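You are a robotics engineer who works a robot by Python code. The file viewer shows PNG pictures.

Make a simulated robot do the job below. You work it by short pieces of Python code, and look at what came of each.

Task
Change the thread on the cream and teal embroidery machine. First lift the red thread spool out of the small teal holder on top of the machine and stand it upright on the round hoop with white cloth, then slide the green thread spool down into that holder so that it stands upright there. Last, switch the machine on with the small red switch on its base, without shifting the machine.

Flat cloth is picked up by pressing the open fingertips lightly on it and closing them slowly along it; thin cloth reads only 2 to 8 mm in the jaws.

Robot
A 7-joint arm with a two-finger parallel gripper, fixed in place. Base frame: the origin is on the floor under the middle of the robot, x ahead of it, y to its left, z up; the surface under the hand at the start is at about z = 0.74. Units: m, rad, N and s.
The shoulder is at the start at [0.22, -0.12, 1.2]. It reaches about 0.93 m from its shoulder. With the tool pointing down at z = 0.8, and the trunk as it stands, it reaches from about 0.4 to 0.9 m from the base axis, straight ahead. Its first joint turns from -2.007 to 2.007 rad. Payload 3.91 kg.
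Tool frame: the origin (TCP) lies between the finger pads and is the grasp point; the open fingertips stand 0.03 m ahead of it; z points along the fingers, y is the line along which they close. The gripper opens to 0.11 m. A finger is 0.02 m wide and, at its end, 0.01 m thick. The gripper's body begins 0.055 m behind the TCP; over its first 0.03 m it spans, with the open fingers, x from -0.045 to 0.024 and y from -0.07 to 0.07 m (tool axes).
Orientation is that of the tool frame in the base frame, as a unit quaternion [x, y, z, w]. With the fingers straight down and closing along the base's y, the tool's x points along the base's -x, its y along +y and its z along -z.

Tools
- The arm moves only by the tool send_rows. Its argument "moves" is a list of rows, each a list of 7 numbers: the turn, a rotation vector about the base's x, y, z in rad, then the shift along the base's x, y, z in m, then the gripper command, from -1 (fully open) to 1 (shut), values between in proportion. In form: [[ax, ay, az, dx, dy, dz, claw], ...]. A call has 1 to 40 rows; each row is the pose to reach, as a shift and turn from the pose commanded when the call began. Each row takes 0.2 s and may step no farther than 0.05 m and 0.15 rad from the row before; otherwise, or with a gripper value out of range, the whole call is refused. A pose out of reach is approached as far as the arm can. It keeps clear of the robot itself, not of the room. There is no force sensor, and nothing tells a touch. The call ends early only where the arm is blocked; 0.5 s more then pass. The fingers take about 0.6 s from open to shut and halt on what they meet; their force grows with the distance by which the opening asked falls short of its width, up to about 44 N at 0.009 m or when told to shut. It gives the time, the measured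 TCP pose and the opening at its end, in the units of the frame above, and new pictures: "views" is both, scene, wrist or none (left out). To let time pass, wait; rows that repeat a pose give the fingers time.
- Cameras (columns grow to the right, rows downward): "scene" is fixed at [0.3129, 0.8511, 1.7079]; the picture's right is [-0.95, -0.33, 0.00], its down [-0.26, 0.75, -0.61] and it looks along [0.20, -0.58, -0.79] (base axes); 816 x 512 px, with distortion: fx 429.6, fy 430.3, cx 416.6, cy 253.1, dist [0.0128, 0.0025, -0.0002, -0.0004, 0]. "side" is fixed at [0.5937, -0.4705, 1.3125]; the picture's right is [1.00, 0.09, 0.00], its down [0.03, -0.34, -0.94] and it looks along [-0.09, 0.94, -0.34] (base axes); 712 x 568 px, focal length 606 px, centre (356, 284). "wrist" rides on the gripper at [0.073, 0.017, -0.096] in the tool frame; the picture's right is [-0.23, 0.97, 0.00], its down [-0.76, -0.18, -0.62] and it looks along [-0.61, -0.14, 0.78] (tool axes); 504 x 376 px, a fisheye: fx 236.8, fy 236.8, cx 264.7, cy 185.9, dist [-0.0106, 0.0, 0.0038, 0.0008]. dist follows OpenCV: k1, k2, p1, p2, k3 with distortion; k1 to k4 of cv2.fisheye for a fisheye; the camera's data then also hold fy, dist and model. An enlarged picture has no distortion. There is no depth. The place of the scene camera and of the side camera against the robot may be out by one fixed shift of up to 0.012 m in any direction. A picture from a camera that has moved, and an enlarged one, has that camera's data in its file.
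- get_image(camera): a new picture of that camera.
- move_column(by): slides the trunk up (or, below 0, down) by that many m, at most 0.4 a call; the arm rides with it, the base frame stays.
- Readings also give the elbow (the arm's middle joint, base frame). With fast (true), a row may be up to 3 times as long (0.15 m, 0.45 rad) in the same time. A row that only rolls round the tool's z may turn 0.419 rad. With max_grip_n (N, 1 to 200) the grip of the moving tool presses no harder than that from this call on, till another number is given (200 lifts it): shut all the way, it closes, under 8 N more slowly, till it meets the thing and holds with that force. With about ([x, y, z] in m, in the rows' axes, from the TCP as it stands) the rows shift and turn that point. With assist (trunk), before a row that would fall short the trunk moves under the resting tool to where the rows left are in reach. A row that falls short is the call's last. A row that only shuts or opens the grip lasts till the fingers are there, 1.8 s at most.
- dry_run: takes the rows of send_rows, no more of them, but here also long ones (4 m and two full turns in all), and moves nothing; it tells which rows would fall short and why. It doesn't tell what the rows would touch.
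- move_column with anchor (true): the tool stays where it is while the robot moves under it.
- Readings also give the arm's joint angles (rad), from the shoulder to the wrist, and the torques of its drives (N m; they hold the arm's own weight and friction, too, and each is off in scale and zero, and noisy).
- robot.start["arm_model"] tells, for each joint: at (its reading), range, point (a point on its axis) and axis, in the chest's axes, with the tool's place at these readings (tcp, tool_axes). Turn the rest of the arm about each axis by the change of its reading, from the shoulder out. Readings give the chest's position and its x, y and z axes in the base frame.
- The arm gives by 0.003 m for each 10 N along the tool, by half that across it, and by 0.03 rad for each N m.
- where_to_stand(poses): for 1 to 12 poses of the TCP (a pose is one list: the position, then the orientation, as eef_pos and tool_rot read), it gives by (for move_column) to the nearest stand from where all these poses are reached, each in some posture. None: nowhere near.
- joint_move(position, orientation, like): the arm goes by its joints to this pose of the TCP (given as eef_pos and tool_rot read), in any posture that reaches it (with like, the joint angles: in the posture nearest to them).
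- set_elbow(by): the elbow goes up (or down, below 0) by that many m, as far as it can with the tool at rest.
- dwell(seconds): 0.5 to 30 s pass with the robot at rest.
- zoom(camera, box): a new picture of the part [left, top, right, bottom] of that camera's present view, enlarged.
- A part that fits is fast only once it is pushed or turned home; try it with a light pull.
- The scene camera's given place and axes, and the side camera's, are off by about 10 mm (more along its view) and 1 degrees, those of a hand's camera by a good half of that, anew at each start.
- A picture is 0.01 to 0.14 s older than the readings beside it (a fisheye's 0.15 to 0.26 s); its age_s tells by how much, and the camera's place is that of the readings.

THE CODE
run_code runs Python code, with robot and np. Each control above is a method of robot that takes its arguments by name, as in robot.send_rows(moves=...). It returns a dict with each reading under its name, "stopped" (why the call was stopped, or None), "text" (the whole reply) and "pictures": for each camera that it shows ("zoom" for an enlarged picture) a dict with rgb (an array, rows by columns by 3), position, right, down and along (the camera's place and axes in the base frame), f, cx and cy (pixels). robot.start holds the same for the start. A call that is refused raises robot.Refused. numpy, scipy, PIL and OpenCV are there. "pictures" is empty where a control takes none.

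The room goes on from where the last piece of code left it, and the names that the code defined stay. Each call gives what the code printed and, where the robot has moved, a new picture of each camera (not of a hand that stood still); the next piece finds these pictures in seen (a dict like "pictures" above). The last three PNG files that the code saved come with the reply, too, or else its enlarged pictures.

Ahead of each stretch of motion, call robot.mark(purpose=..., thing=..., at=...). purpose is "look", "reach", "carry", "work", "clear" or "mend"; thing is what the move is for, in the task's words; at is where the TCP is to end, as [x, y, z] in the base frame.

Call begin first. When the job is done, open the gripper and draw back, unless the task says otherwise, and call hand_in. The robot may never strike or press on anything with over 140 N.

Request:
begin()

```text
The code runs in /workdir/runs/start0.
time_s: 0.0
eef_pos: [0.4252, 0.3589, 1.3016]
tool_rot: [0.0, 1.0, 0.0, 0.001]
opening: 0.1098
joint angles: [-1.194, 0.393, -0.037, 1.379, 0.014, 1.37, 1.157]
joint torques: [0.33, -15.46, -0.13, -7.87, 0.07, -0.05, -0.05]
elbow: [0.2857, 0.0458, 1.54]
trunk travel left (down, up): [-0.775, 0.215]
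chest position: [0.2202, 0.0003, 1.1999]
chest axes: [[1.0, -0.0002, -0.0006], [0.0002, 1.0, -0.0001], [0.0006, 0.0001, 1.0]]
at 0 s; pictures: scene, wrist, side
```

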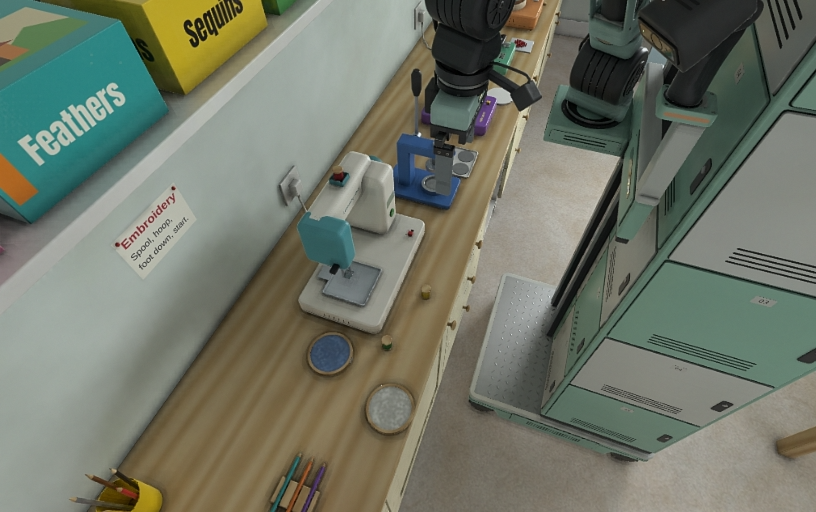

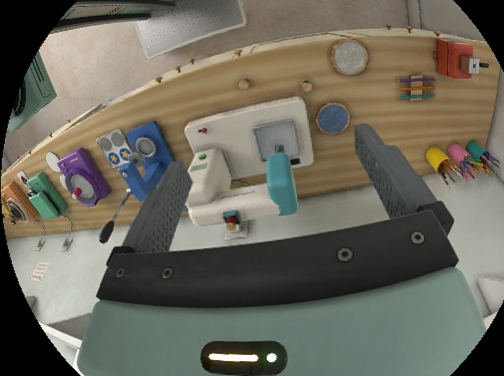

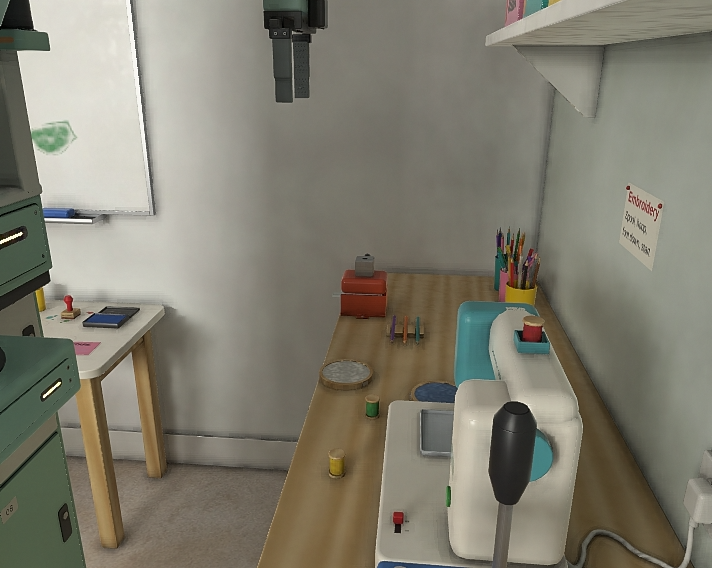

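```python
import json
print(robot.start.keys())
print(robot.start['arm_model'])
for k,v in robot.start['pictures'].items():
    print(k,{a:b for a,b in v.items() if a!='rgb'})
z1=robot.zoom(camera='side',box=[480,290,580,370])
z2=robot.zoom(camera='scene',box=[305,150,385,210])
z3=robot.zoom(camera='wrist',box=[195,190,275,250])
for z in (z1,z2,z3):
    print({a:(b if a!='rgb' else b.shape) for a,b in z['pictures']['zoom'].items()})
```

```text
dict_keys(['stopped', 'text', 'time_s', 'eef_pos', 'tool_rot', 'opening', 'joint angles', 'joint torques', 'elbow', 'trunk travel left (down, up)', 'chest position', 'chest axes', 'pictures', 'arm_model'])
{'at': [-1.19415, 0.3927, -0.03683, 1.37933, 0.01449, 1.36973, 1.15733], 'range': [[-1.95477, 1.95477], [-0.31416, 2.70526], [-2.56563, 2.56563], [0.03491, 2.56563], [-2.86234, 2.86234], [-2.00713, 2.00713], [-3.00197, 3.00197]], 'point': [[-0.0007, -0.1201, -0.0997], [-0.0008, -0.1201, 0.0003], [0.0153, -0.0794, 0.1061], [0.0669, 0.0478, 0.3384], [0.1121, 0.1521, 0.3541], [0.2027, 0.3586, 0.3082], [0.2028, 0.3586, 0.2382]], 'axis': [[0.0006, 0.0001, -1.0], [-0.9299, 0.3678, -0.0006], [0.1402, 0.3558, 0.924], [-0.9168, 0.3991, -0.0146], [0.3938, 0.8973, -0.1993], [-0.9157, 0.4018, -0.0004], [0.0005, 0.0003, -1.0]], 'slides': [False, False, False, False, False, False, False], 'tcp': [0.2028, 0.3586, 0.1032], 'tool_axes': [[-1.0, 0.0001, -0.0005], [0.0001, 1.0, 0.0003], [0.0005, 0.0003, -1.0]]}
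scene {'position': array([0.3129, 0.8511, 1.7079]), 'right': array([-0.9455, -0.3256,  0.    ]), 'down': array([-0.2568,  0.7458, -0.6146]), 'along': array([ 0.2001, -0.5811, -0.7888]), 'f': 429.6, 'cx': 416.6, 'cy': 253.1, 'fy': 430.3, 'dist': array([ 0.0128,  0.0025, -0.0002, -0.0004,  0.    ]), 'model': 'radial', 'age_s': 0.048}
wrist {'position': array([0.3519, 0.3767, 1.3993]), 'right': array([ 0.2287,  0.9735, -0.0023]), 'down': array([ 0.7635, -0.1779,  0.6208]), 'along': array([ 0.6039, -0.1437, -0.784 ]), 'f': 236.8, 'cx': 264.7, 'cy': 185.9, 'fy': 236.8, 'dist': array([-0.0106,  0.    ,  0.0038,  0.0008]), 'model': 'fisheye', 'age_s': 0.203}
side {'position': array([ 0.5937, -0.4705,  1.3125]), 'right': array([0.9956, 0.094 , 0.    ]), 'down': array([ 0.0316, -0.3352, -0.9416]), 'along': array([-0.0885,  0.9374, -0.3367]), 'f': 605.7, 'cx': 356.0, 'cy': 284.0, 'age_s': 0.023}
{'position': array([ 0.5937, -0.4705,  1.3125]), 'right': array([0.9956, 0.094 , 0.    ]), 'down': array([ 0.0316, -0.3352, -0.9416]), 'along': array([-0.0885,  0.9374, -0.3367]), 'f': 4300.7, 'cx': -879.4, 'cy': -42.6, 'age_s': 0.023, 'rgb': (568, 712, 3)}
{'position': array([0.3129, 0.8511, 1.7079]), 'right': array([-0.9455, -0.3256,  0.    ]), 'down': array([-0.2568,  0.7458, -0.6146]), 'along': array([ 0.2001, -0.5811, -0.7888]), 'f': 3657.8, 'cx': 1016.4, 'cy': 875.7, 'age_s': 0.048, 'rgb': (510, 816, 3)}
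{'position': array([0.3519, 0.3767, 1.3993]), 'right': array([ 0.2287,  0.9735, -0.0023]), 'down': array([ 0.7635, -0.1779,  0.6208]), 'along': array([ 0.6039, -0.1437, -0.784 ]), 'f': 1413.7, 'cx': 440.5, 'cy': 36.9, 'age_s': 0.203, 'rgb': (504, 504, 3)}
at 0 s; pictures: 002_zoom.png, 003_zoom.png, 004_zoom.png
```

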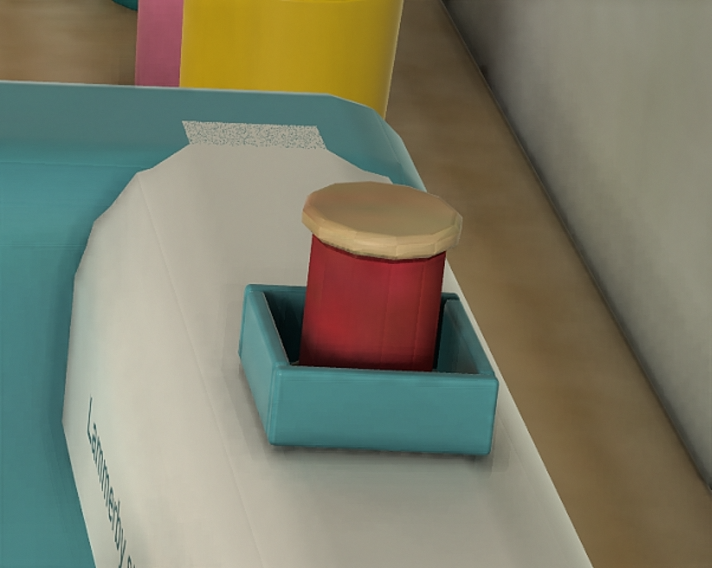

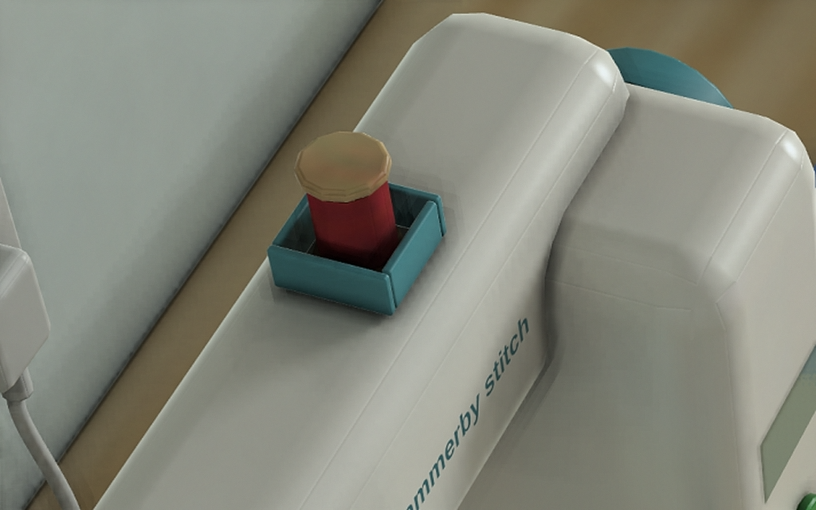

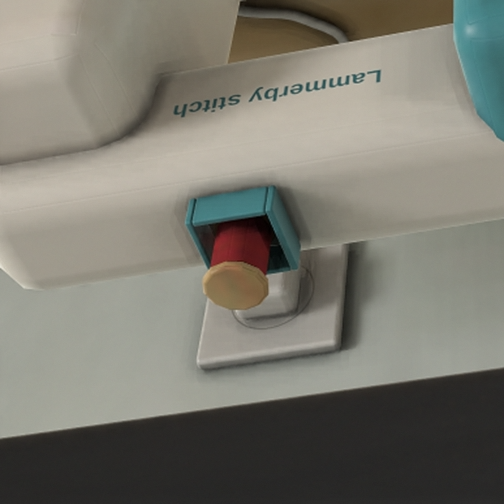

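```python
Z={'red_side':z1['pictures']['zoom'],'red_scene':z2['pictures']['zoom'],'red_wrist':z3['pictures']['zoom']}
def zm(name,cam,box):
    Z[name]=robot.zoom(camera=cam,box=box)['pictures']['zoom']
    p=Z[name];print(name,p['f'],p['cx'],p['cy'],p['rgb'].shape)
zm('g_side','side',[305,345,415,433])
zm('g_scene','scene',[320,325,480,440])
zm('g_wrist','wrist',[290,25,380,115])
```

```text
g_side 3909.7 330.2 -393.7 (568, 712, 3)
g_scene 1915.2 481.8 -320.0 (510, 816, 3)
g_wrist 842.0 -68.8 764.9 (504, 504, 3)
at 0 s; pictures: 005_zoom.png, 006_zoom.png, 007_zoom.png
```

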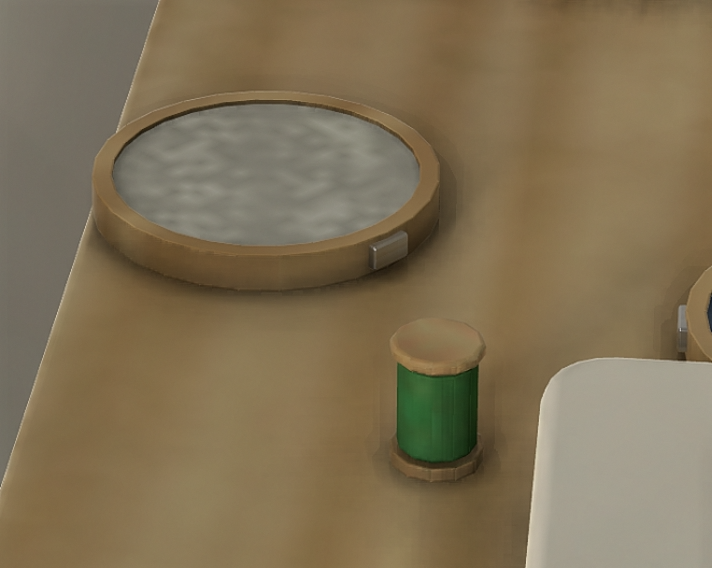

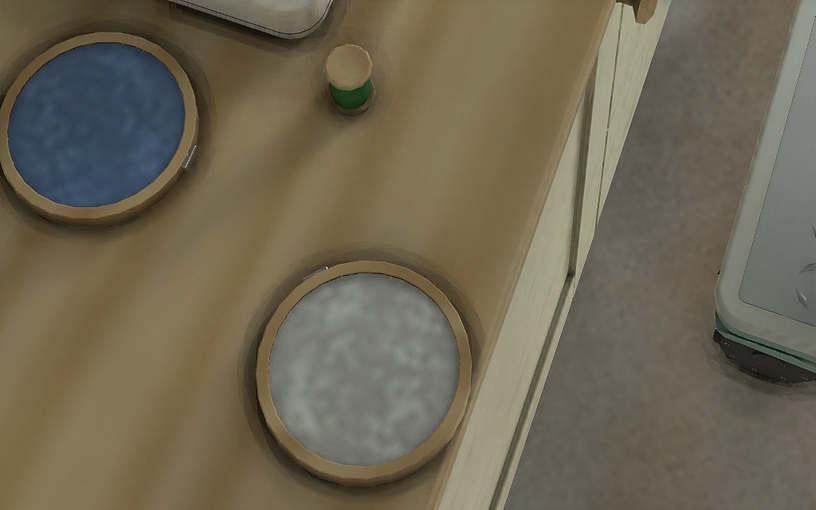

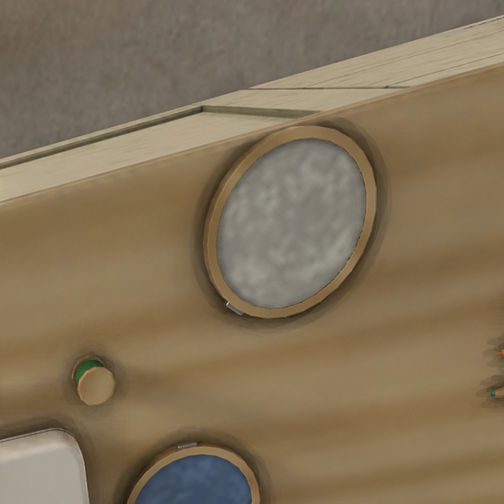

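```python
zm('s_side','side',[360,490,460,568])
zm('s_scene','scene',[370,195,450,250])
zm('s_wrist','wrist',[175,105,235,170])
```

```text
s_side 4312.8 -28.5 -1454.1 (568, 712, 3)
s_scene 3990.8 469.3 538.3 (510, 816, 3)
s_wrist 1634.2 695.3 614.0 (504, 504, 3)
at 0 s; pictures: 008_zoom.png, 009_zoom.png, 010_zoom.png
```

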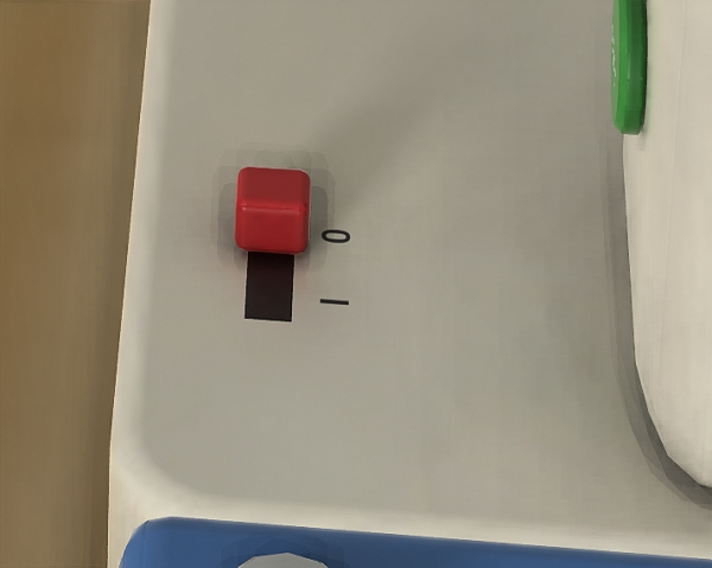

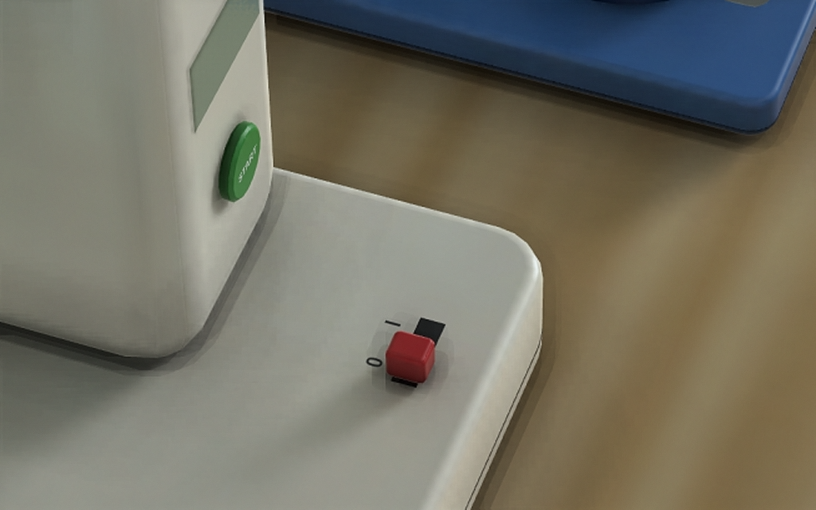

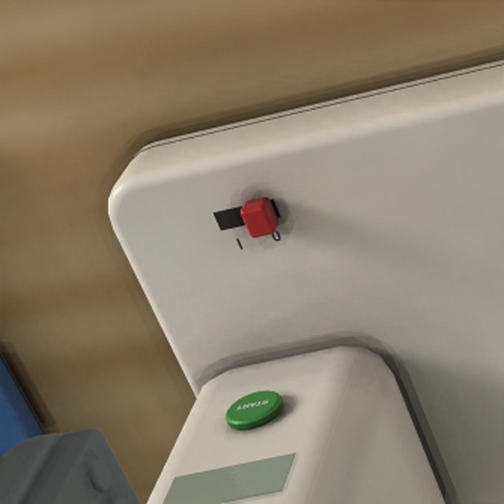

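```python
from scipy.spatial.transform import Rotation as Ro
from scipy.optimize import least_squares
np.set_printoptions(precision=4,suppress=True)
def ray(p,u,v):
    d=p['along']+p['right']*(u-p['cx'])/p['f']+p['down']*(v-p['cy'])/p.get('fy',p['f'])
    return p['position'].copy(),d/np.linalg.norm(d)
def tri(obs):
    A=np.zeros((3,3));b=np.zeros(3);R=[]
    for n,u,v in obs:
        o,d=ray(Z[n],u,v);M=np.eye(3)-np.outer(d,d);A+=M;b+=M@o;R.append((o,M))
    x=np.linalg.solve(A,b)
    return x,[round(float(np.linalg.norm(M@(x-o))),4) for o,M in R]
def onz(n,u,v,z):
    o,d=ray(Z[n],u,v);return o+d*(z-o[2])/d[2]
OBS={'red':[('red_side',382,207),('red_scene',343,158),('red_wrist',235,286)],
'green':[('g_side',438,340),('g_scene',348,65),('g_wrist',95,385)],
'hoop':[('g_side',266,172),('g_scene',364,368),('g_wrist',292,222)],
'sw':[('s_side',273,187),('s_scene',411,345),('s_wrist',256,221)],
'I':[('s_side',334,302),('s_scene',393,323),('s_wrist',239.5,244)],
'O':[('s_side',336,236),('s_scene',374,362),('s_wrist',276.5,236)],
'h_ll':[('red_side',275,368),('red_scene',441,196),('red_wrist',188,223)],
'h_lh':[('red_side',247,285),('red_scene',392,280),('red_wrist',273,213)],
'h_hh':[('red_side',458,294),('red_scene',270,248),('red_wrist',298,266)],
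'clasp':[('g_side',390,238),('g_scene',316,272),('g_wrist',234,308)],
}
for k,o in OBS.items(): print(k,*tri(o))
```

```text
red [0.7357 0.1963 1.0384] [0.0031, 0.01, 0.0101]
green [0.5318 0.443  0.7806] [0.0052, 0.0065, 0.0077]
hoop [0.4699 0.5806 0.7556] [0.0059, 0.0058, 0.008]
sw [0.5845 0.1329 0.8016] [0.0047, 0.0107, 0.0107]
I [0.5958 0.1183 0.7913] [0.0044, 0.0108, 0.0109]
O [0.5959 0.1343 0.7912] [0.0044, 0.0106, 0.0107]
h_ll [0.718  0.1798 1.0167] [0.0033, 0.01, 0.0099]
h_lh [0.7182 0.2141 1.0166] [0.0038, 0.0098, 0.0096]
h_hh [0.7533 0.2139 1.0159] [0.0034, 0.0101, 0.0103]
clasp [0.511  0.5436 0.7554] [0.0054, 0.006, 0.0076]
at 0 s; pictures: none, as the robot has not moved
```

```python
zm('f_side','side',[240,20,350,110])
zm('f_scene','scene',[400,120,490,205])
zm('f_wrist','wrist',[100,80,440,330])
```

```text
f_side 3822.8 741.0 1666.1 (568, 712, 3)
f_scene 2585.9 237.1 798.6 (510, 816, 3)
f_wrist 237.5 239.4 215.9 (504, 504, 3)
at 0 s; pictures: 011_zoom.png, 012_zoom.png, 013_zoom.png
```

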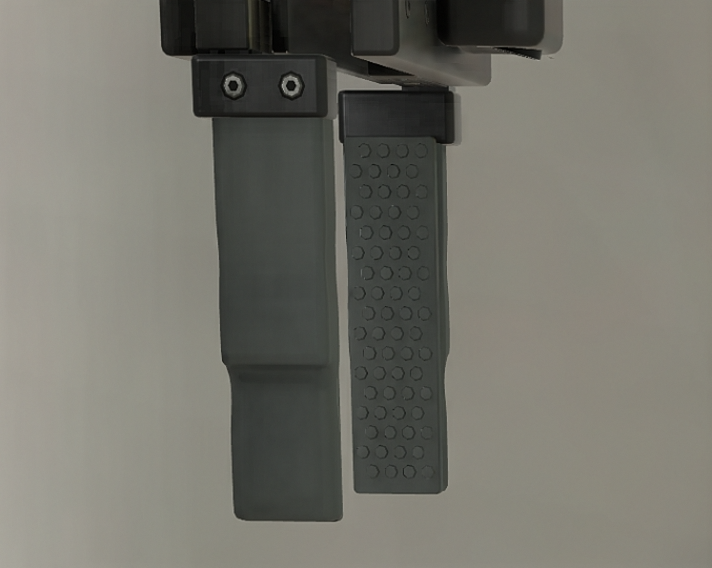

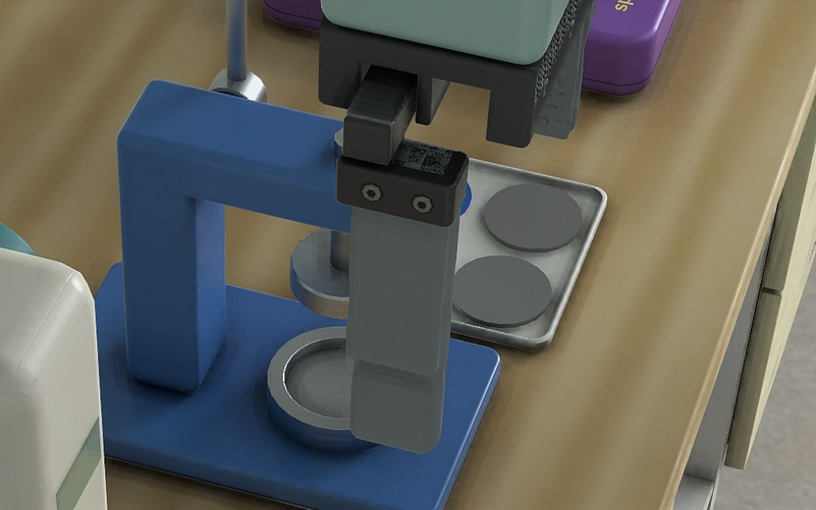

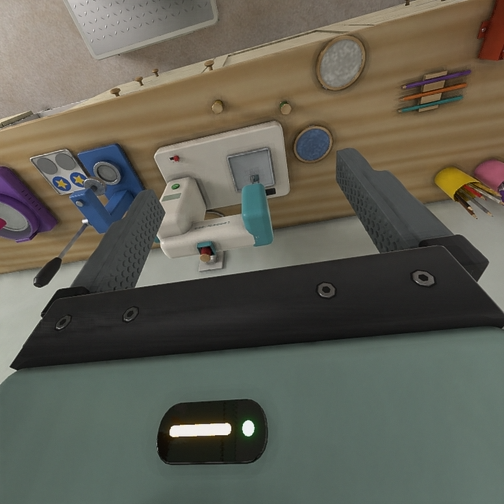

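```python
zm('fl_wrist','wrist',[150,145,215,210])
zm('fr_wrist','wrist',[340,110,405,175])
```

```text
fl_wrist 1572.2 839.2 314.0 (504, 504, 3)
fr_wrist 1339.0 -442.0 539.4 (504, 504, 3)
at 0 s; pictures: 014_zoom.png, 015_zoom.png
```

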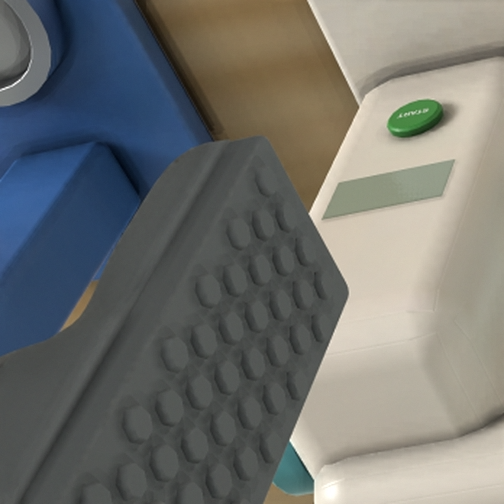

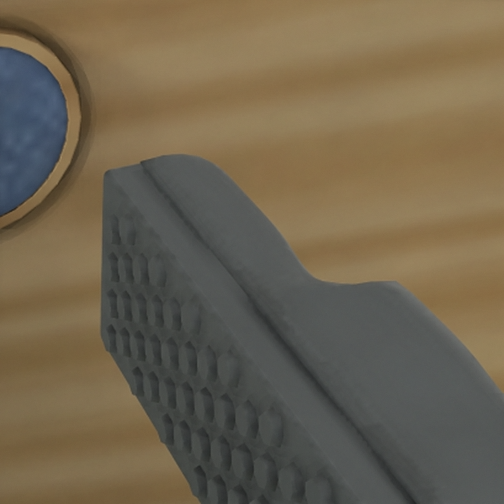

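```python
st=robot.start
POSE={k:(np.array(st['eef_pos']),Ro.from_quat(st['tool_rot'])) for k in Z}
CAM={k:('side' if 'side' in k else 'scene' if 'scene' in k else 'wrist') for k in Z}
def zm(name,cam,box):
    r=robot.zoom(camera=cam,box=box)
    Z[name]=r['pictures']['zoom'];CAM[name]=cam;POSE[name]=cur_pose()
    p=Z[name];print(name,p['f'],p['cx'],p['cy'],p['rgb'].shape)
LAST={'p':np.array(st['eef_pos']),'R':Ro.from_quat(st['tool_rot'])}
def cur_pose(): return LAST['p'].copy(),LAST['R']
CI={'side':0,'scene':1,'wrist':2}
def camof(n,c):
    p=Z[n];k=CI[CAM[n]];dp=c[6*k:6*k+3];dr=c[6*k+3:6*k+6]
    R=np.array([p['right'],p['down'],p['along']]).T
    if k==2: dp=POSE[n][1].apply(dp)
    return p['position']+dp,R@Ro.from_rotvec(dr).as_matrix()
def proj(n,X,c):
    o,R=camof(n,c);q=(np.array(X)-o)@R;p=Z[n]
    return np.stack([p['cx']+p['f']*q[...,0]/q[...,2],p['cy']+p['f']*q[...,1]/q[...,2]],-1)
def T(n,x): return POSE[n][0]+POSE[n][1].apply(x)
KN=[('fl_wrist',(0.01,-0.0549,0.03),264,136,0.0008),('fl_wrist',(-0.01,-0.0549,0.03),349,293,0.0008),
('fr_wrist',(0.01,0.0549,0.03),104,171,0.0008),('fr_wrist',(-0.01,0.0549,0.03),101,342,0.0008),
('f_side',(0.01,0.0549,0.03),354,493,0.001),('f_side',(-0.01,0.0549,0.03),443,493,0.001),
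('f_side',(0.01,-0.062,0.03),234,520,0.0015),('f_side',(-0.01,-0.062,0.03),342,521,0.0015),
('f_scene',(-0.01,0.063,0.03),351,438,0.002),('f_scene',(0.01,0.063,0.03),437,455,0.002),('f_scene',(0.01,-0.0549,0.03),571,140,0.0015)]
def BA(verbose=True):
    names=list(OBS);X0=np.array([tri(OBS[k])[0] for k in names])
    def res(x):
        c=x[:18];X=x[18:].reshape(-1,3);r=[]
        for k,(sp,sr) in enumerate([(0.011,0.015),(0.011,0.015),(0.005,0.009)]):
            r+=list(c[6*k:6*k+3]/sp)+list(c[6*k+3:6*k+6]/sr)
        for n,xt,u,v,s in KN:
            Xw=T(n,xt);d=np.linalg.norm(Xw-Z[n]['position'])
            r+=list((proj(n,Xw,c)-[u,v])/Z[n]['f']*d/s)
        for i,k in enumerate(names):
            for n,u,v in OBS[k]:
                d=np.linalg.norm(X[i]-Z[n]['position'])
                r+=list((proj(n,X[i],c)-[u,v])/Z[n]['f']*d/0.0008)
        return np.array(r)
    s=least_squares(res,np.r_[np.zeros(18),X0.ravel()],x_scale=0.01)
    c=s.x[:18];P=dict(zip(names,s.x[18:].reshape(-1,3)))
    sd=np.sqrt(np.diag(np.linalg.inv(s.jac.T@s.jac)))[18:].reshape(-1,3)
    if verbose:
        print('cost',s.cost,len(s.fun));print(c.reshape(3,6))
        print('known',s.fun[18:18+2*len(KN)].round(1))
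        j=18+2*len(KN)
        for i,k in enumerate(names):
            m=2*len(OBS[k]);print(k,P[k],sd[i],s.fun[j:j+m].round(1));j+=m
    return c,P
C,P=BA()
```

```text
cost 12.575892750133766 100
[[-0.0022  0.0033 -0.0008  0.001  -0.0055 -0.0054]
 [ 0.0039 -0.0159 -0.0063 -0.0184 -0.0063 -0.0108]
 [ 0.0004 -0.001   0.0026 -0.0043 -0.0074 -0.002 ]]
known [ 0.1 -0.4  0.7  0.6 -0.4 -0.4 -0.3  0.1  0.1 -0.1 -0.1 -0.   0.4 -0.
 -0.5 -0.1  0.4 -0.7 -0.1 -0.2  0.   0.4]
red [0.7325 0.2014 1.0365] [0.0031 0.0025 0.0031] [-0.   0.4  0.9  0.6  0.4  1.3]
green [0.5296 0.4438 0.7794] [0.0034 0.0028 0.0041] [ 0.1  0.3  0.3 -0.5  0.6  0. ]
hoop [0.4673 0.58   0.7547] [0.0035 0.0033 0.0043] [-0.3 -0.2  0.3  0.5 -0.2  0.6]
sw [0.5836 0.1367 0.7989] [0.0036 0.0033 0.0044] [-0.2  0.   0.1  0.3 -0.   0.5]
I [0.595  0.1222 0.7885] [0.0037 0.0034 0.0045] [ 0.2 -0.1 -0.1  0.  -0.1 -0.2]
O [0.595  0.1382 0.7884] [0.0037 0.0033 0.0045] [ 0.3 -0.1 -0.1  0.  -0.2 -0.3]
h_ll [0.7151 0.1849 1.0148] [0.0031 0.0026 0.0032] [ 0.3 -0.2  0.2  0.   0.  -0.2]
h_lh [0.7152 0.2188 1.0148] [0.0031 0.0024 0.0031] [-0.1 -0.5 -1.6 -0.8 -0.8 -1.9]
h_hh [0.75   0.2187 1.0141] [0.0033 0.0025 0.0033] [-0.4  0.4  0.2  0.4  0.1  1. ]
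clasp [0.5086 0.5434 0.7544] [0.0036 0.0032 0.0043] [ 0.3  0.1 -0.5 -0.5  0.1 -0.8]
at 0 s; pictures: none, as the robot has not moved
```

```python
def rayc(n,u,v):
    o,R=camof(n,C);p=Z[n];d=R@np.array([(u-p['cx'])/p['f'],(v-p['cy'])/p['f'],1]);return o,d/np.linalg.norm(d)
def onp(n,u,v,ax,val):
    o,d=rayc(n,u,v);return o+d*(val-o[ax])/d[ax]
print('red flange',onp('red_side',303,208,1,.2014),onp('red_side',463,216,1,.2014))
print('red body',onp('red_side',312,245,1,.2014),onp('red_side',445,252,1,.2014))
print('red flange front top/bot',onp('red_side',385,237,1,.189),onp('red_side',385,258,1,.189))
print('holder front',[onp('red_side',u,v,1,.1835) for u,v in [(275,368),(498,378),(270,445),(492,456)]])
print('holder top outer',[onp('red_side',u,v,2,1.0145) for u,v in [(274,368),(499,378),(246,285),(459,294)]])
print('holder top inner',[onp('red_side',u,v,2,1.0145) for u,v in [(290,364),(480,373),(262,291),(443,299)]])
print('scene holder',[onp('red_scene',u,v,2,1.0145) for u,v in [(268,249),(392,281),(443,196),(281,246),(383,271),(428,200)]])
print('green flange',onp('g_side',390,342,1,.4438),onp('g_side',487,345,1,.4438))
print('green body',onp('g_side',397,400,1,.4438),onp('g_side',478,400,1,.4438))
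print('green front', [onp('g_side',u,v,1,.4313) for u,v in [(438,362),(438,375),(437,467),(437,480)]])
print('hoop',[onp('g_side',u,v,2,.7547) for u,v in [(93,175),(440,175),(266,91),(266,254),(113,172),(420,172)]])
print('hoop front',[onp('g_side',u,v,1,.5255) for u,v in [(266,255),(266,290)]])
print('hoop far inner',[onp('g_side',u,v,1,.629) for u,v in [(266,100),(266,105)]])
print('sw top',[onp('s_side',u,v,2,.7989) for u,v in [(238,168),(310,170),(237,208),(309,210)]])
print('slot',[onp('s_side',u,v,2,.7884) for u,v in [(245,318),(291,321),(248,252),(294,254)]],[onp('s_scene',u,v,2,.7884) for u,v in [(420,317),(446,322),(391,382),(416,387)]])
print('base corner',[onp('s_side',u,v,2,.7884) for u,v in [(160,0),(135,400),(200,495),(600,525)]])
print('pillar',[onp('s_scene',u,v,2,.7884) for u,v in [(190,350),(270,190),(0,325)]])
print('start btn',tri([('s_side',625,60),('s_scene',245,162),('s_wrist',253,408)]))
```

```text
red flange [0.7199 0.2014 1.0361] [0.7457 0.2014 1.0359]
red body [0.722  0.2014 1.0296] [0.7435 0.2014 1.0293]
red flange front top/bot [0.731  0.189  1.0367] [0.7313 0.189  1.0331]
holder front [array([0.7147, 0.1835, 1.0152]), array([0.75  , 0.1835, 1.0152]), array([0.7152, 0.1835, 1.0014]), array([0.7506, 0.1835, 1.0013])]
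holder top outer [array([0.7148, 0.1851, 1.0145]), array([0.7506, 0.1852, 1.0145]), array([0.7151, 0.2185, 1.0145]), array([0.7505, 0.2185, 1.0145])]
holder top inner [array([0.7177, 0.187 , 1.0145]), array([0.7479, 0.1868, 1.0145]), array([0.7174, 0.2162, 1.0145]), array([0.7474, 0.2161, 1.0145])]
scene holder [array([0.7504, 0.2194, 1.0145]), array([0.7137, 0.2192, 1.0145]), array([0.7149, 0.1845, 1.0145]), array([0.7476, 0.2171, 1.0145]), array([0.7176, 0.2165, 1.0145]), array([0.7181, 0.1874, 1.0145])]
green flange [0.5168 0.4438 0.7782] [0.5426 0.4438 0.7789]
green body [0.5188 0.4438 0.7607] [0.5405 0.4438 0.7621]
green front [array([0.5305, 0.4313, 0.7804]), array([0.5305, 0.4313, 0.7765]), array([0.5306, 0.4313, 0.7486]), array([0.5307, 0.4313, 0.7446])]
hoop [array([0.416 , 0.5721, 0.7547]), array([0.52  , 0.5833, 0.7547]), array([0.4613, 0.6333, 0.7547]), array([0.4735, 0.5296, 0.7547]), array([0.4217, 0.5747, 0.7547]), array([0.5138, 0.5846, 0.7547])]
hoop front [array([0.474 , 0.5255, 0.7567]), array([0.4739, 0.5255, 0.7453])]
hoop far inner [array([0.4618, 0.629 , 0.7537]), array([0.4618, 0.629 , 0.752 ])]
sw top [array([0.5776, 0.1408, 0.7989]), array([0.59  , 0.1416, 0.7989]), array([0.5779, 0.1309, 0.7989]), array([0.5901, 0.1317, 0.7989])]
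slot [array([0.5801, 0.1169, 0.7884]), array([0.5878, 0.117 , 0.7884]), array([0.5799, 0.1326, 0.7884]), array([0.5878, 0.1329, 0.7884])] [array([0.5881, 0.1173, 0.7884]), array([0.5802, 0.1165, 0.7884]), array([0.5876, 0.1436, 0.7884]), array([0.58  , 0.1429, 0.7884])]
base corner [array([0.561 , 0.197 , 0.7884]), array([0.5629, 0.0964, 0.7884]), array([0.5745, 0.0771, 0.7884]), array([0.6378, 0.0774, 0.7884])]
pillar [array([0.6479, 0.1523, 0.7884]), array([0.6488, 0.0852, 0.7884]), array([0.7048, 0.1626, 0.7884])]
start btn (array([0.6416, 0.1172, 0.8449]), [0.0043, 0.0109, 0.0109])
at 0 s; pictures: none, as the robot has not moved
```

```python
zm('sh_side','side',[470,0,712,190])
zm('sh_scene','scene',[0,0,480,300])
zm('arm_scene','scene',[390,0,620,145])
```

```text
sh_side 1782.1 -335.4 835.6 (568, 712, 3)
sh_scene 734.7 704.7 429.8 (510, 816, 3)
arm_scene 1523.4 95.4 891.3 (510, 816, 3)
at 0 s; pictures: 016_zoom.png, 017_zoom.png, 018_zoom.png
```

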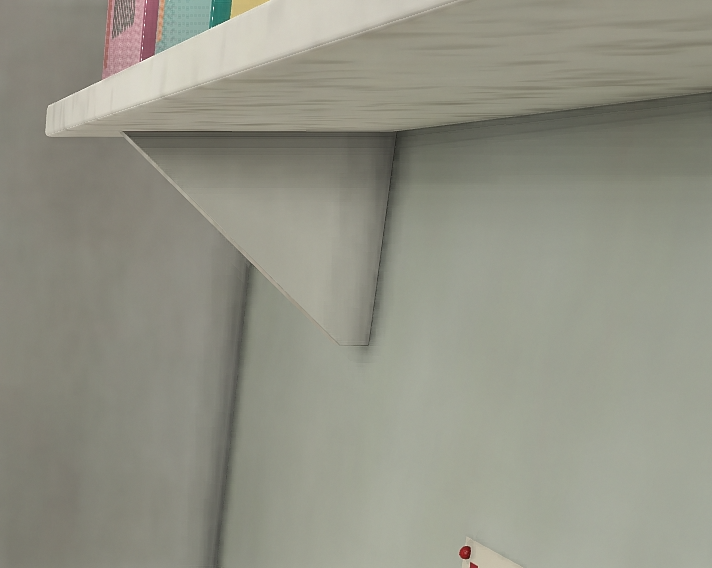

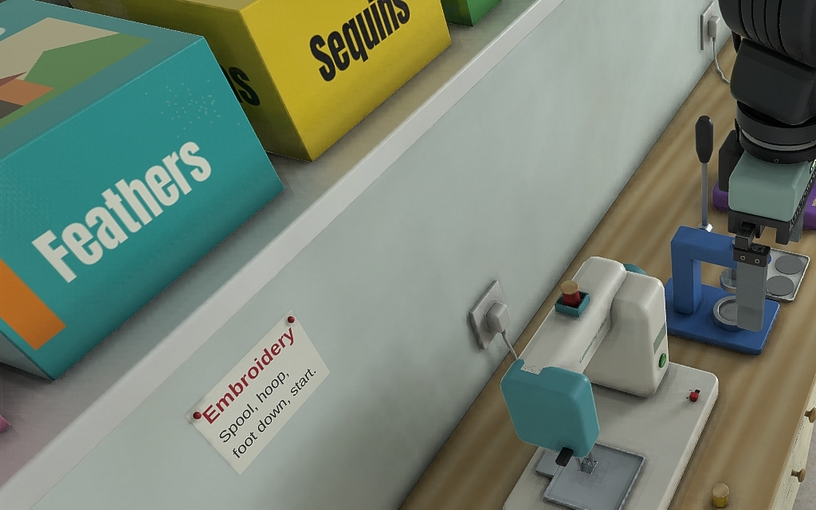

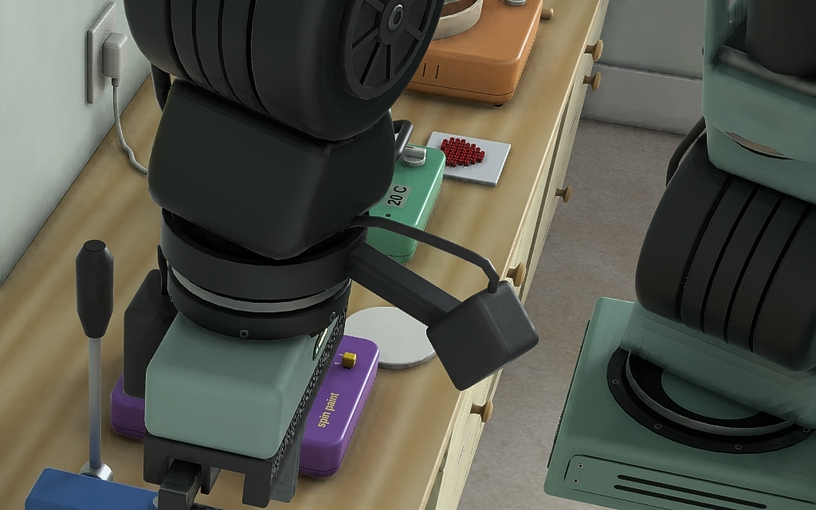

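```python
def plane(n,a,b):
    o,d1=rayc(n,*a);_,d2=rayc(n,*b);nn=np.cross(d1,d2);nn/=np.linalg.norm(nn);return nn,nn@o
def line(p1,p2,ys):
    for y in ys: print(np.linalg.solve(np.array([p1[0],p2[0],[0,1,0]]),[p1[1],p2[1],y]))
print('bottom front');line(plane('sh_side',(60,134),(460,0)),plane('sh_scene',(30,510),(565,0)),[0.2,0.5,0.8])
print('top front');line(plane('sh_side',(48,104),(268,0)),plane('sh_scene',(0,482),(540,0)),[0.2,0.5,0.8])
print('wall',tri([('sh_side',465,553),('sh_scene',196,415)]))
# hand size from the scene camera
print([onp('arm_scene',u,v,1,0.359) for u,v in [(125,20),(445,20),(150,180),(395,170),(160,240),(365,250),(125,320)]])
print([onp('arm_scene',u,v,1,0.377) for u,v in [(538,338),(463,388),(510,282)]])
```

```text
bottom front
[0.7304 0.2    1.3564]
[0.7302 0.5    1.3561]
[0.73   0.8    1.3559]
top front
[0.7293 0.2    1.377 ]
[0.7301 0.5    1.3783]
[0.7309 0.8    1.3797]
wall (array([0.9536, 0.5743, 1.1252]), [0.0031, 0.0031])
[array([0.4772, 0.359 , 1.4846]), array([0.3789, 0.359 , 1.499 ]), array([0.4674, 0.359 , 1.4351]), array([0.3863, 0.359 , 1.4531]), array([0.4631, 0.359 , 1.4145]), array([0.3919, 0.359 , 1.4249]), array([0.4754, 0.359 , 1.381 ])]
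[array([0.3295, 0.377 , 1.4171]), array([0.3493, 0.377 , 1.3938]), array([0.3422, 0.377 , 1.434 ])]
at 0 s; pictures: none, as the robot has not moved
```

```python
R0=Ro.from_quat([0,1,0,0])
def ori(tilt,yaw): return Ro.from_euler('z',yaw,degrees=True)*Ro.from_euler('y',-tilt,degrees=True)*R0
CMD={'p':np.array(st['eef_pos']),'R':Ro.from_quat(st['tool_rot']),'g':-1.0}
def row(p,R,g): return list((R*CMD['R'].inv()).as_rotvec())+list(np.array(p)-CMD['p'])+[float(g)]
GZ=0.018
def tcp_for(flange,R): return np.array(flange)-R.apply([0,0,GZ])
for t,yw in [(20,65),(25,60),(25,45),(30,50)]:
    W=[(tcp_for([.7325,.2017,1.0347],ori(t,0)),ori(t,0)),(tcp_for([.60,.25,1.07],ori(t,0)),ori(t,0)),(tcp_for([.467,.58,.787],ori(t,yw)),ori(t,yw)),(tcp_for([.5296,.4438,.778],ori(t,10)),ori(t,10)),(np.array([.57,.15,.82]),ori(t,0))]
    print(t,yw,robot.dry_run(moves=[row(p,R,0) for p,R in W])['text'])
    print(robot.where_to_stand(poses=[list(p)+list(R.as_quat()) for p,R in W])['text'])
zm('b_side','side',[370,280,610,568])
zm('b_scene','scene',[280,50,520,350])
```

```text
20 65 every row is in reach
by: -0.1
25 60 every row is in reach
by: -0.2
25 45 every row is in reach
by: -0.2
30 50 every row is in reach
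by: -0.2
b_side 1194.6 91.7 7.9 (568, 712, 3)
b_scene 733.4 436.0 344.9 (510, 816, 3)
at 0 s; pictures: scene, wrist, side, 027_zoom.png, 028_zoom.png
```

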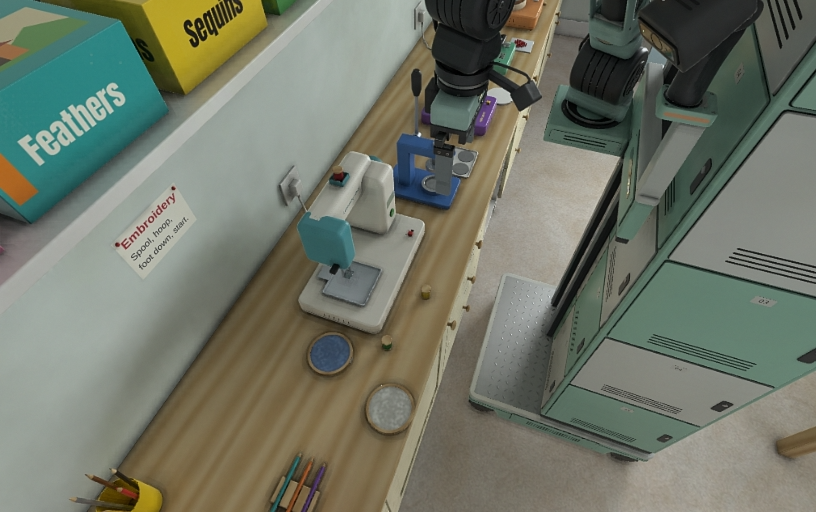

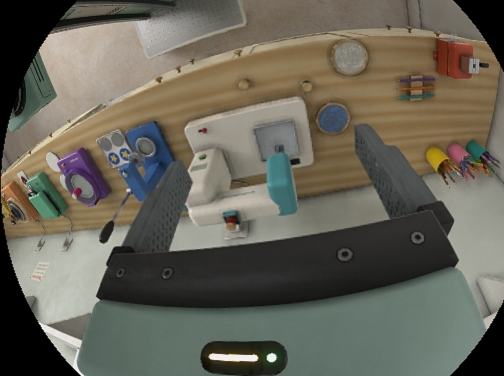

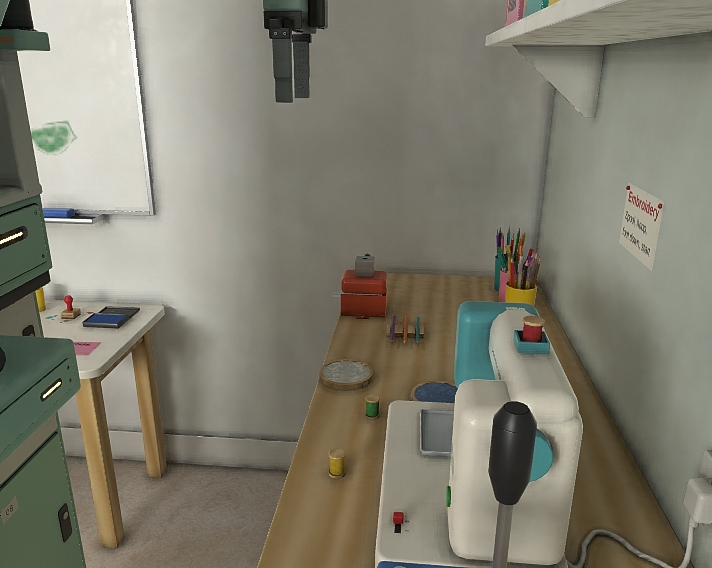

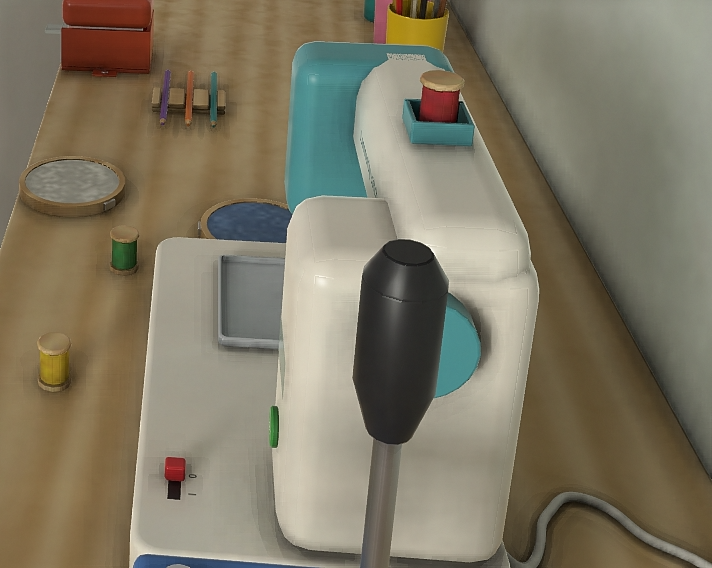

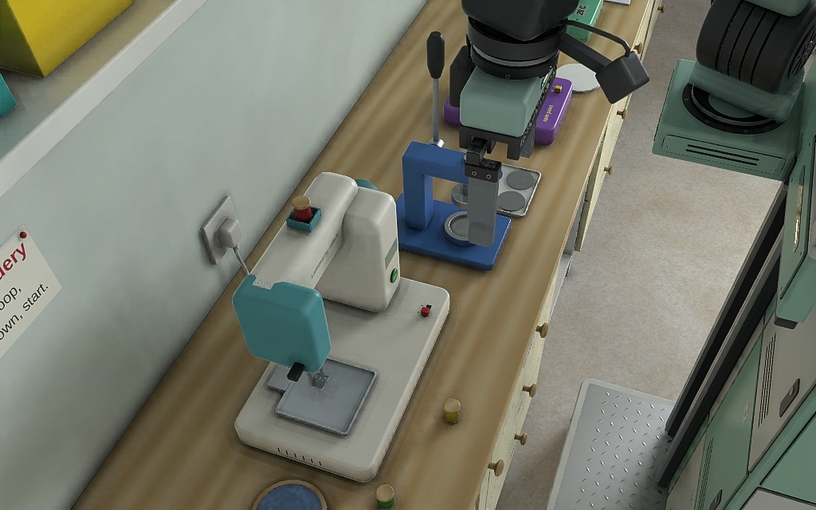

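```python
def tric(obs):
    A=np.zeros((3,3));b=np.zeros(3);R=[]
    for n,u,v in obs:
        o,d=rayc(n,u,v);M=np.eye(3)-np.outer(d,d);A+=M;b+=M@o;R.append((o,M))
    x=np.linalg.solve(A,b)
    return x,[round(float(np.linalg.norm(M@(x-o))),4) for o,M in R]
print('lever',tric([('b_side',408,252),('b_scene',436,36)]))
print('yellow',tric([('b_side',54,341),('b_scene',452,405)]))
print('head',tric([('b_side',300,46),('b_scene',305,300)]))
print('pillar top',tric([('b_side',303,200),('b_scene',378,218)]))
print('base',[onp('b_side',u,v,2,.7884) for u,v in [(157,250),(175,238),(280,243)]])
am=st['arm_model']
def fk(q,chest):
    Rm=np.eye(3);t=np.zeros(3);pts=[]
    for i in range(7):
        a=np.array(am['axis'][i]);p=np.array(am['point'][i]);pts.append(Rm@p+t+chest)
        Ri=Ro.from_rotvec(a/np.linalg.norm(a)*(q[i]-am['at'][i])).as_matrix()
        t=t+Rm@(p-Ri@p);Rm=Rm@Ri
    return Rm@np.array(am['tcp'])+t+chest,Ro.from_matrix(Rm@np.array(am['tool_axes']).T),pts
def ik(p,R,q0,chest):
    lo,hi=np.array(am['range']).T
    def r(q):
        a,b,_=fk(q,chest);return np.r_[(a-p)*10,(b*R.inv()).as_rotvec()*3,(q-q0)*0.01]
    s=least_squares(r,q0,bounds=(lo,hi));return s.x,np.linalg.norm(s.fun[:3])/10
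for dz in (0,-0.1,-0.15):
  for t,yw in [(20,65),(25,60),(25,35)]:
    ch=np.array(st['chest position'])+[0,0,dz];q=np.array(am['at'])
    W=[(tcp_for([.7325,.2017,1.0347],ori(t,0)),ori(t,0)),(tcp_for([.467,.58,.787],ori(t,yw)),ori(t,yw)),(tcp_for([.5296,.4438,.778],ori(t,10)),ori(t,10)),(np.array([.57,.15,.82]),ori(t,0))]
    print(dz,t,yw)
    for p,R in W:
        q,e=ik(p,R,q,ch);pts=fk(q,ch)[2];print('  ',q.round(2),round(e,4),pts[3].round(2),pts[5].round(2))
```

```text
lever (array([ 0.6592, -0.1218,  1.1081]), [0.0005, 0.0005])
yellow (array([0.489 , 0.2805, 0.7796]), [0.0001, 0.0001])
head (array([0.6641, 0.3329, 1.0042]), [0.0047, 0.0047])
pillar top (array([0.6507, 0.1437, 0.9817]), [0.0004, 0.0004])
base [array([0.5595, 0.4026, 0.7884]), array([0.5738, 0.4235, 0.7884]), array([0.6619, 0.4248, 0.7884])]
0 20 65
   [-0.75  0.73 -0.16  1.65 -0.21  0.49  0.81] 0.0 [0.43 0.07 1.46] [0.66 0.2  1.24]
   [-1.19  1.51  0.15  0.76 -0.33  0.54  0.29] 0.0 [0.36 0.24 1.18] [0.43 0.51 1.  ]
   [-1.35  1.37 -0.33  1.21  0.01  0.41  1.12] 0.0 [0.31 0.25 1.24] [0.45 0.43 0.99]
   [-1.08  1.12 -0.35  2.08 -0.12 -0.24  1.07] 0.0 [0.4  0.19 1.34] [0.5  0.15 1.01]
0 25 60
   [-0.83  0.72 -0.25  1.72 -0.27  0.39  0.91] 0.0 [0.41 0.08 1.46] [0.64 0.2  1.24]
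   [-1.22  1.47  0.08  0.89 -0.41  0.38  0.52] 0.0 [0.35 0.24 1.2 ] [0.42 0.5  0.99]
   [-1.42  1.39 -0.39  1.25 -0.07  0.35  1.27] 0.0 [0.29 0.26 1.24] [0.44 0.43 0.98]
   [-1.23  1.18 -0.47  2.1  -0.15 -0.32  1.23] 0.0 [0.36 0.22 1.32] [0.48 0.15 1.01]
0 25 35
   [-0.83  0.72 -0.25  1.72 -0.27  0.39  0.91] 0.0 [0.41 0.08 1.46] [0.64 0.2  1.24]
   [-1.36  1.54 -0.14  0.72 -0.29  0.58  0.99] 0.0 [0.3  0.25 1.17] [0.39 0.53 0.99]
   [-1.4   1.38 -0.36  1.25 -0.15  0.35  1.32] 0.0 [0.3  0.25 1.24] [0.44 0.43 0.98]
   [-1.24  1.18 -0.48  2.1  -0.19 -0.32  1.28] 0.0 [0.36 0.22 1.31] [0.48 0.15 1.01]
-0.1 20 65
   [-0.75  0.58 -0.17  1.58 -0.17  0.71  0.74] 0.0 [0.4  0.04 1.4 ] [0.66 0.2  1.24]
   [-1.18  1.28  0.15  0.96 -0.3   0.58  0.29] 0.0 [0.36 0.23 1.17] [0.43 0.51 1.  ]
   [-1.36  1.15 -0.32  1.36 -0.03  0.48  1.1 ] 0.0 [0.31 0.23 1.22] [0.45 0.43 0.99]
   [-1.09  0.84 -0.37  2.19 -0.14 -0.09  1.01] 0.0 [0.37 0.15 1.33] [0.5  0.15 1.01]
-0.1 25 60
   [-0.81  0.56 -0.22  1.65 -0.25  0.6   0.83] 0.0 [0.39 0.04 1.4 ] [0.64 0.2  1.24]
   [-1.21  1.24  0.09  1.06 -0.39  0.43  0.5 ] 0.0 [0.35 0.23 1.19] [0.42 0.5  0.99]
   [-1.42  1.16 -0.38  1.4  -0.12  0.42  1.23] 0.0 [0.29 0.24 1.22] [0.44 0.43 0.98]
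   [-1.23  0.89 -0.51  2.22 -0.2  -0.18  1.16] 0.0 [0.34 0.17 1.31] [0.48 0.15 1.01]
-0.1 25 35
   [-0.81  0.56 -0.22  1.65 -0.25  0.6   0.83] 0.0 [0.39 0.04 1.4 ] [0.64 0.2  1.24]
   [-1.37  1.3  -0.13  0.94 -0.3   0.6   0.96] 0.0 [0.3  0.25 1.17] [0.39 0.53 0.99]
   [-1.4   1.15 -0.35  1.4  -0.18  0.42  1.27] 0.0 [0.29 0.24 1.22] [0.44 0.43 0.98]
   [-1.24  0.89 -0.52  2.22 -0.25 -0.18  1.2 ] 0.0 [0.34 0.18 1.31] [0.48 0.15 1.01]
-0.15 20 65
   [-0.76  0.53 -0.18  1.52 -0.15  0.82  0.7 ] 0.0 [0.39 0.03 1.36] [0.66 0.2  1.24]
   [-1.18  1.19  0.15  1.   -0.28  0.63  0.27] 0.0 [0.36 0.22 1.16] [0.43 0.51 1.  ]
   [-1.36  1.05 -0.32  1.39 -0.04  0.54  1.08] 0.0 [0.3  0.22 1.21] [0.45 0.43 0.99]
   [-1.1   0.7  -0.39  2.22 -0.15  0.02  0.97] 0.0 [0.36 0.12 1.32] [0.5  0.15 1.01]
-0.15 25 60
   [-0.81  0.5  -0.22  1.59 -0.23  0.72  0.78] 0.0 [0.37 0.03 1.37] [0.64 0.2  1.24]
   [-1.21  1.15  0.1   1.11 -0.36  0.48  0.47] 0.0 [0.34 0.22 1.17] [0.42 0.5  0.99]
   [-1.42  1.06 -0.37  1.44 -0.14  0.47  1.21] 0.0 [0.28 0.22 1.21] [0.44 0.43 0.98]
   [-1.25  0.75 -0.53  2.25 -0.23 -0.07  1.12] 0.0 [0.33 0.14 1.31] [0.48 0.15 1.01]
-0.15 25 35
   [-0.81  0.5  -0.22  1.59 -0.23  0.72  0.78] 0.0 [0.37 0.03 1.37] [0.64 0.2  1.24]
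   [-1.37  1.2  -0.12  0.99 -0.29  0.65  0.94] 0.0 [0.3  0.24 1.15] [0.39 0.53 0.99]
   [-1.4   1.05 -0.34  1.44 -0.19  0.48  1.25] 0.0 [0.29 0.22 1.21] [0.44 0.43 0.98]
   [-1.25  0.75 -0.54  2.25 -0.27 -0.07  1.16] 0.0 [0.33 0.14 1.31] [0.48 0.15 1.01]
at 0 s; pictures: none, as the robot has not moved
```

```python
from scipy.spatial.transform import Slerp
from scipy.interpolate import BSpline
def gcmd(w): return float(np.clip(1-2*w/0.11,-1,1))
def upd(r):
    LAST['p']=np.array(r['eef_pos']);LAST['R']=Ro.from_quat(r['tool_rot']);LAST['q']=np.array(r['joint angles']);LAST['r']=r
def plan(ctrl,R1=None,g1=None,v=0.18,rw=(0,1),gw=(0,1),n=None):
    """smooth B-spline from the commanded pose through control points; turn and grip blended on the way"""
    pts=np.array([CMD['p']]+[np.array(c,float) for c in ctrl]);k=min(3,len(pts)-1);m=len(pts)
    sp=BSpline(np.r_[[0]*k,np.linspace(0,1,m-k+1),[1]*k],pts,k)
    u=np.linspace(0,1,600);X=sp(u);s=np.r_[0,np.cumsum(np.linalg.norm(np.diff(X,axis=0),axis=1))];L=s[-1]
    R1=CMD['R'] if R1 is None else R1;g1=CMD['g'] if g1 is None else g1
    rv=(R1*CMD['R'].inv()).as_rotvec()
    sm=lambda x:(lambda y:y*y*(3-2*y))(np.clip(x,0,1))
    if n is None: n=max(2,int(np.ceil(1.5*L/v/0.2)))
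    while True:
        out=[]
        for i in range(1,n+1):
            f=sm(i/n);p=np.array([np.interp(f*L,s,X[:,j]) for j in range(3)])
            fr=np.clip((f-rw[0])/(rw[1]-rw[0]),0,1);fr=fr if rw==(0,1) else sm(fr)
            fg=np.clip((f-gw[0])/(gw[1]-gw[0]),0,1)
            out.append((p,Ro.from_rotvec(rv*fr)*CMD['R'],CMD['g']+(g1-CMD['g'])*fg))
        prev=[(CMD['p'],CMD['R'])]+[(a,b) for a,b,_ in out]
        if all(np.linalg.norm(a[0]-b[0])<0.048 and (a[1]*b[1].inv()).magnitude()<0.14 for a,b in zip(prev,prev[1:])): return out
        n+=1
def send(path,**kw):
    r=robot.send_rows(moves=[row(*w) for w in path],**kw);upd(r)
    CMD['p'],CMD['R'],CMD['g']=np.array(path[-1][0]),path[-1][1],path[-1][2]
    print('stopped',r['stopped'],'t',r['time_s'],'pos',LAST['p'],'err',LAST['p']-CMD['p'],'roterr',(LAST['R']*CMD['R'].inv()).as_rotvec(),'open',r['opening'],'q',LAST['q'],'elbow',r['elbow'],'chest',r['chest position'],'tq',r['joint torques'])
    return r
def dry(path): 
    t=robot.dry_run(moves=[row(*w) for w in path])['text'];print(len(path),t);return 'every row is in reach' in t
RG=ori(20,0);ax=RG.apply([0,0,1])
grasp=tcp_for([.7325,.2016,1.0347],RG);pre=grasp-0.04*ax
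path=plan([[0.56,0.25,1.22],pre-0.05*ax,pre],RG,gcmd(0.058),rw=(0,0.85),gw=(0.1,0.7),v=0.2)
if dry(path):
    robot.mark(purpose='reach',thing='red thread spool',at=list(grasp))
    send(path)
    zm('p1_side','side',[450,250,590,362]);zm('p1_wrist','wrist',[190,110,330,250]);zm('p1_scene','scene',[295,135,395,200])
```

```text
15 every row is in reach
stopped None t 4.0 pos [0.7111 0.2021 1.0904] err [-0.0016  0.0005  0.0012] roterr [0.     0.0033 0.    ] open 0.0581 q [-0.782  0.637 -0.182  1.688 -0.187  0.557  0.794] elbow [0.4042, 0.0568, 1.4844] chest [0.2205, 0.0002, 1.1999] tq [-0.3, -18.0, -1.24, -6.62, -0.1, -0.34, -0.04]
p1_side 3071.9 -475.7 172.4 (568, 712, 3)
p1_wrist 795.7 269.9 274.5 (504, 504, 3)
p1_scene 3380.3 970.3 926.7 (510, 816, 3)
at 4 s; pictures: scene, wrist, side, 032_zoom.png, 033_zoom.png, 034_zoom.png
```

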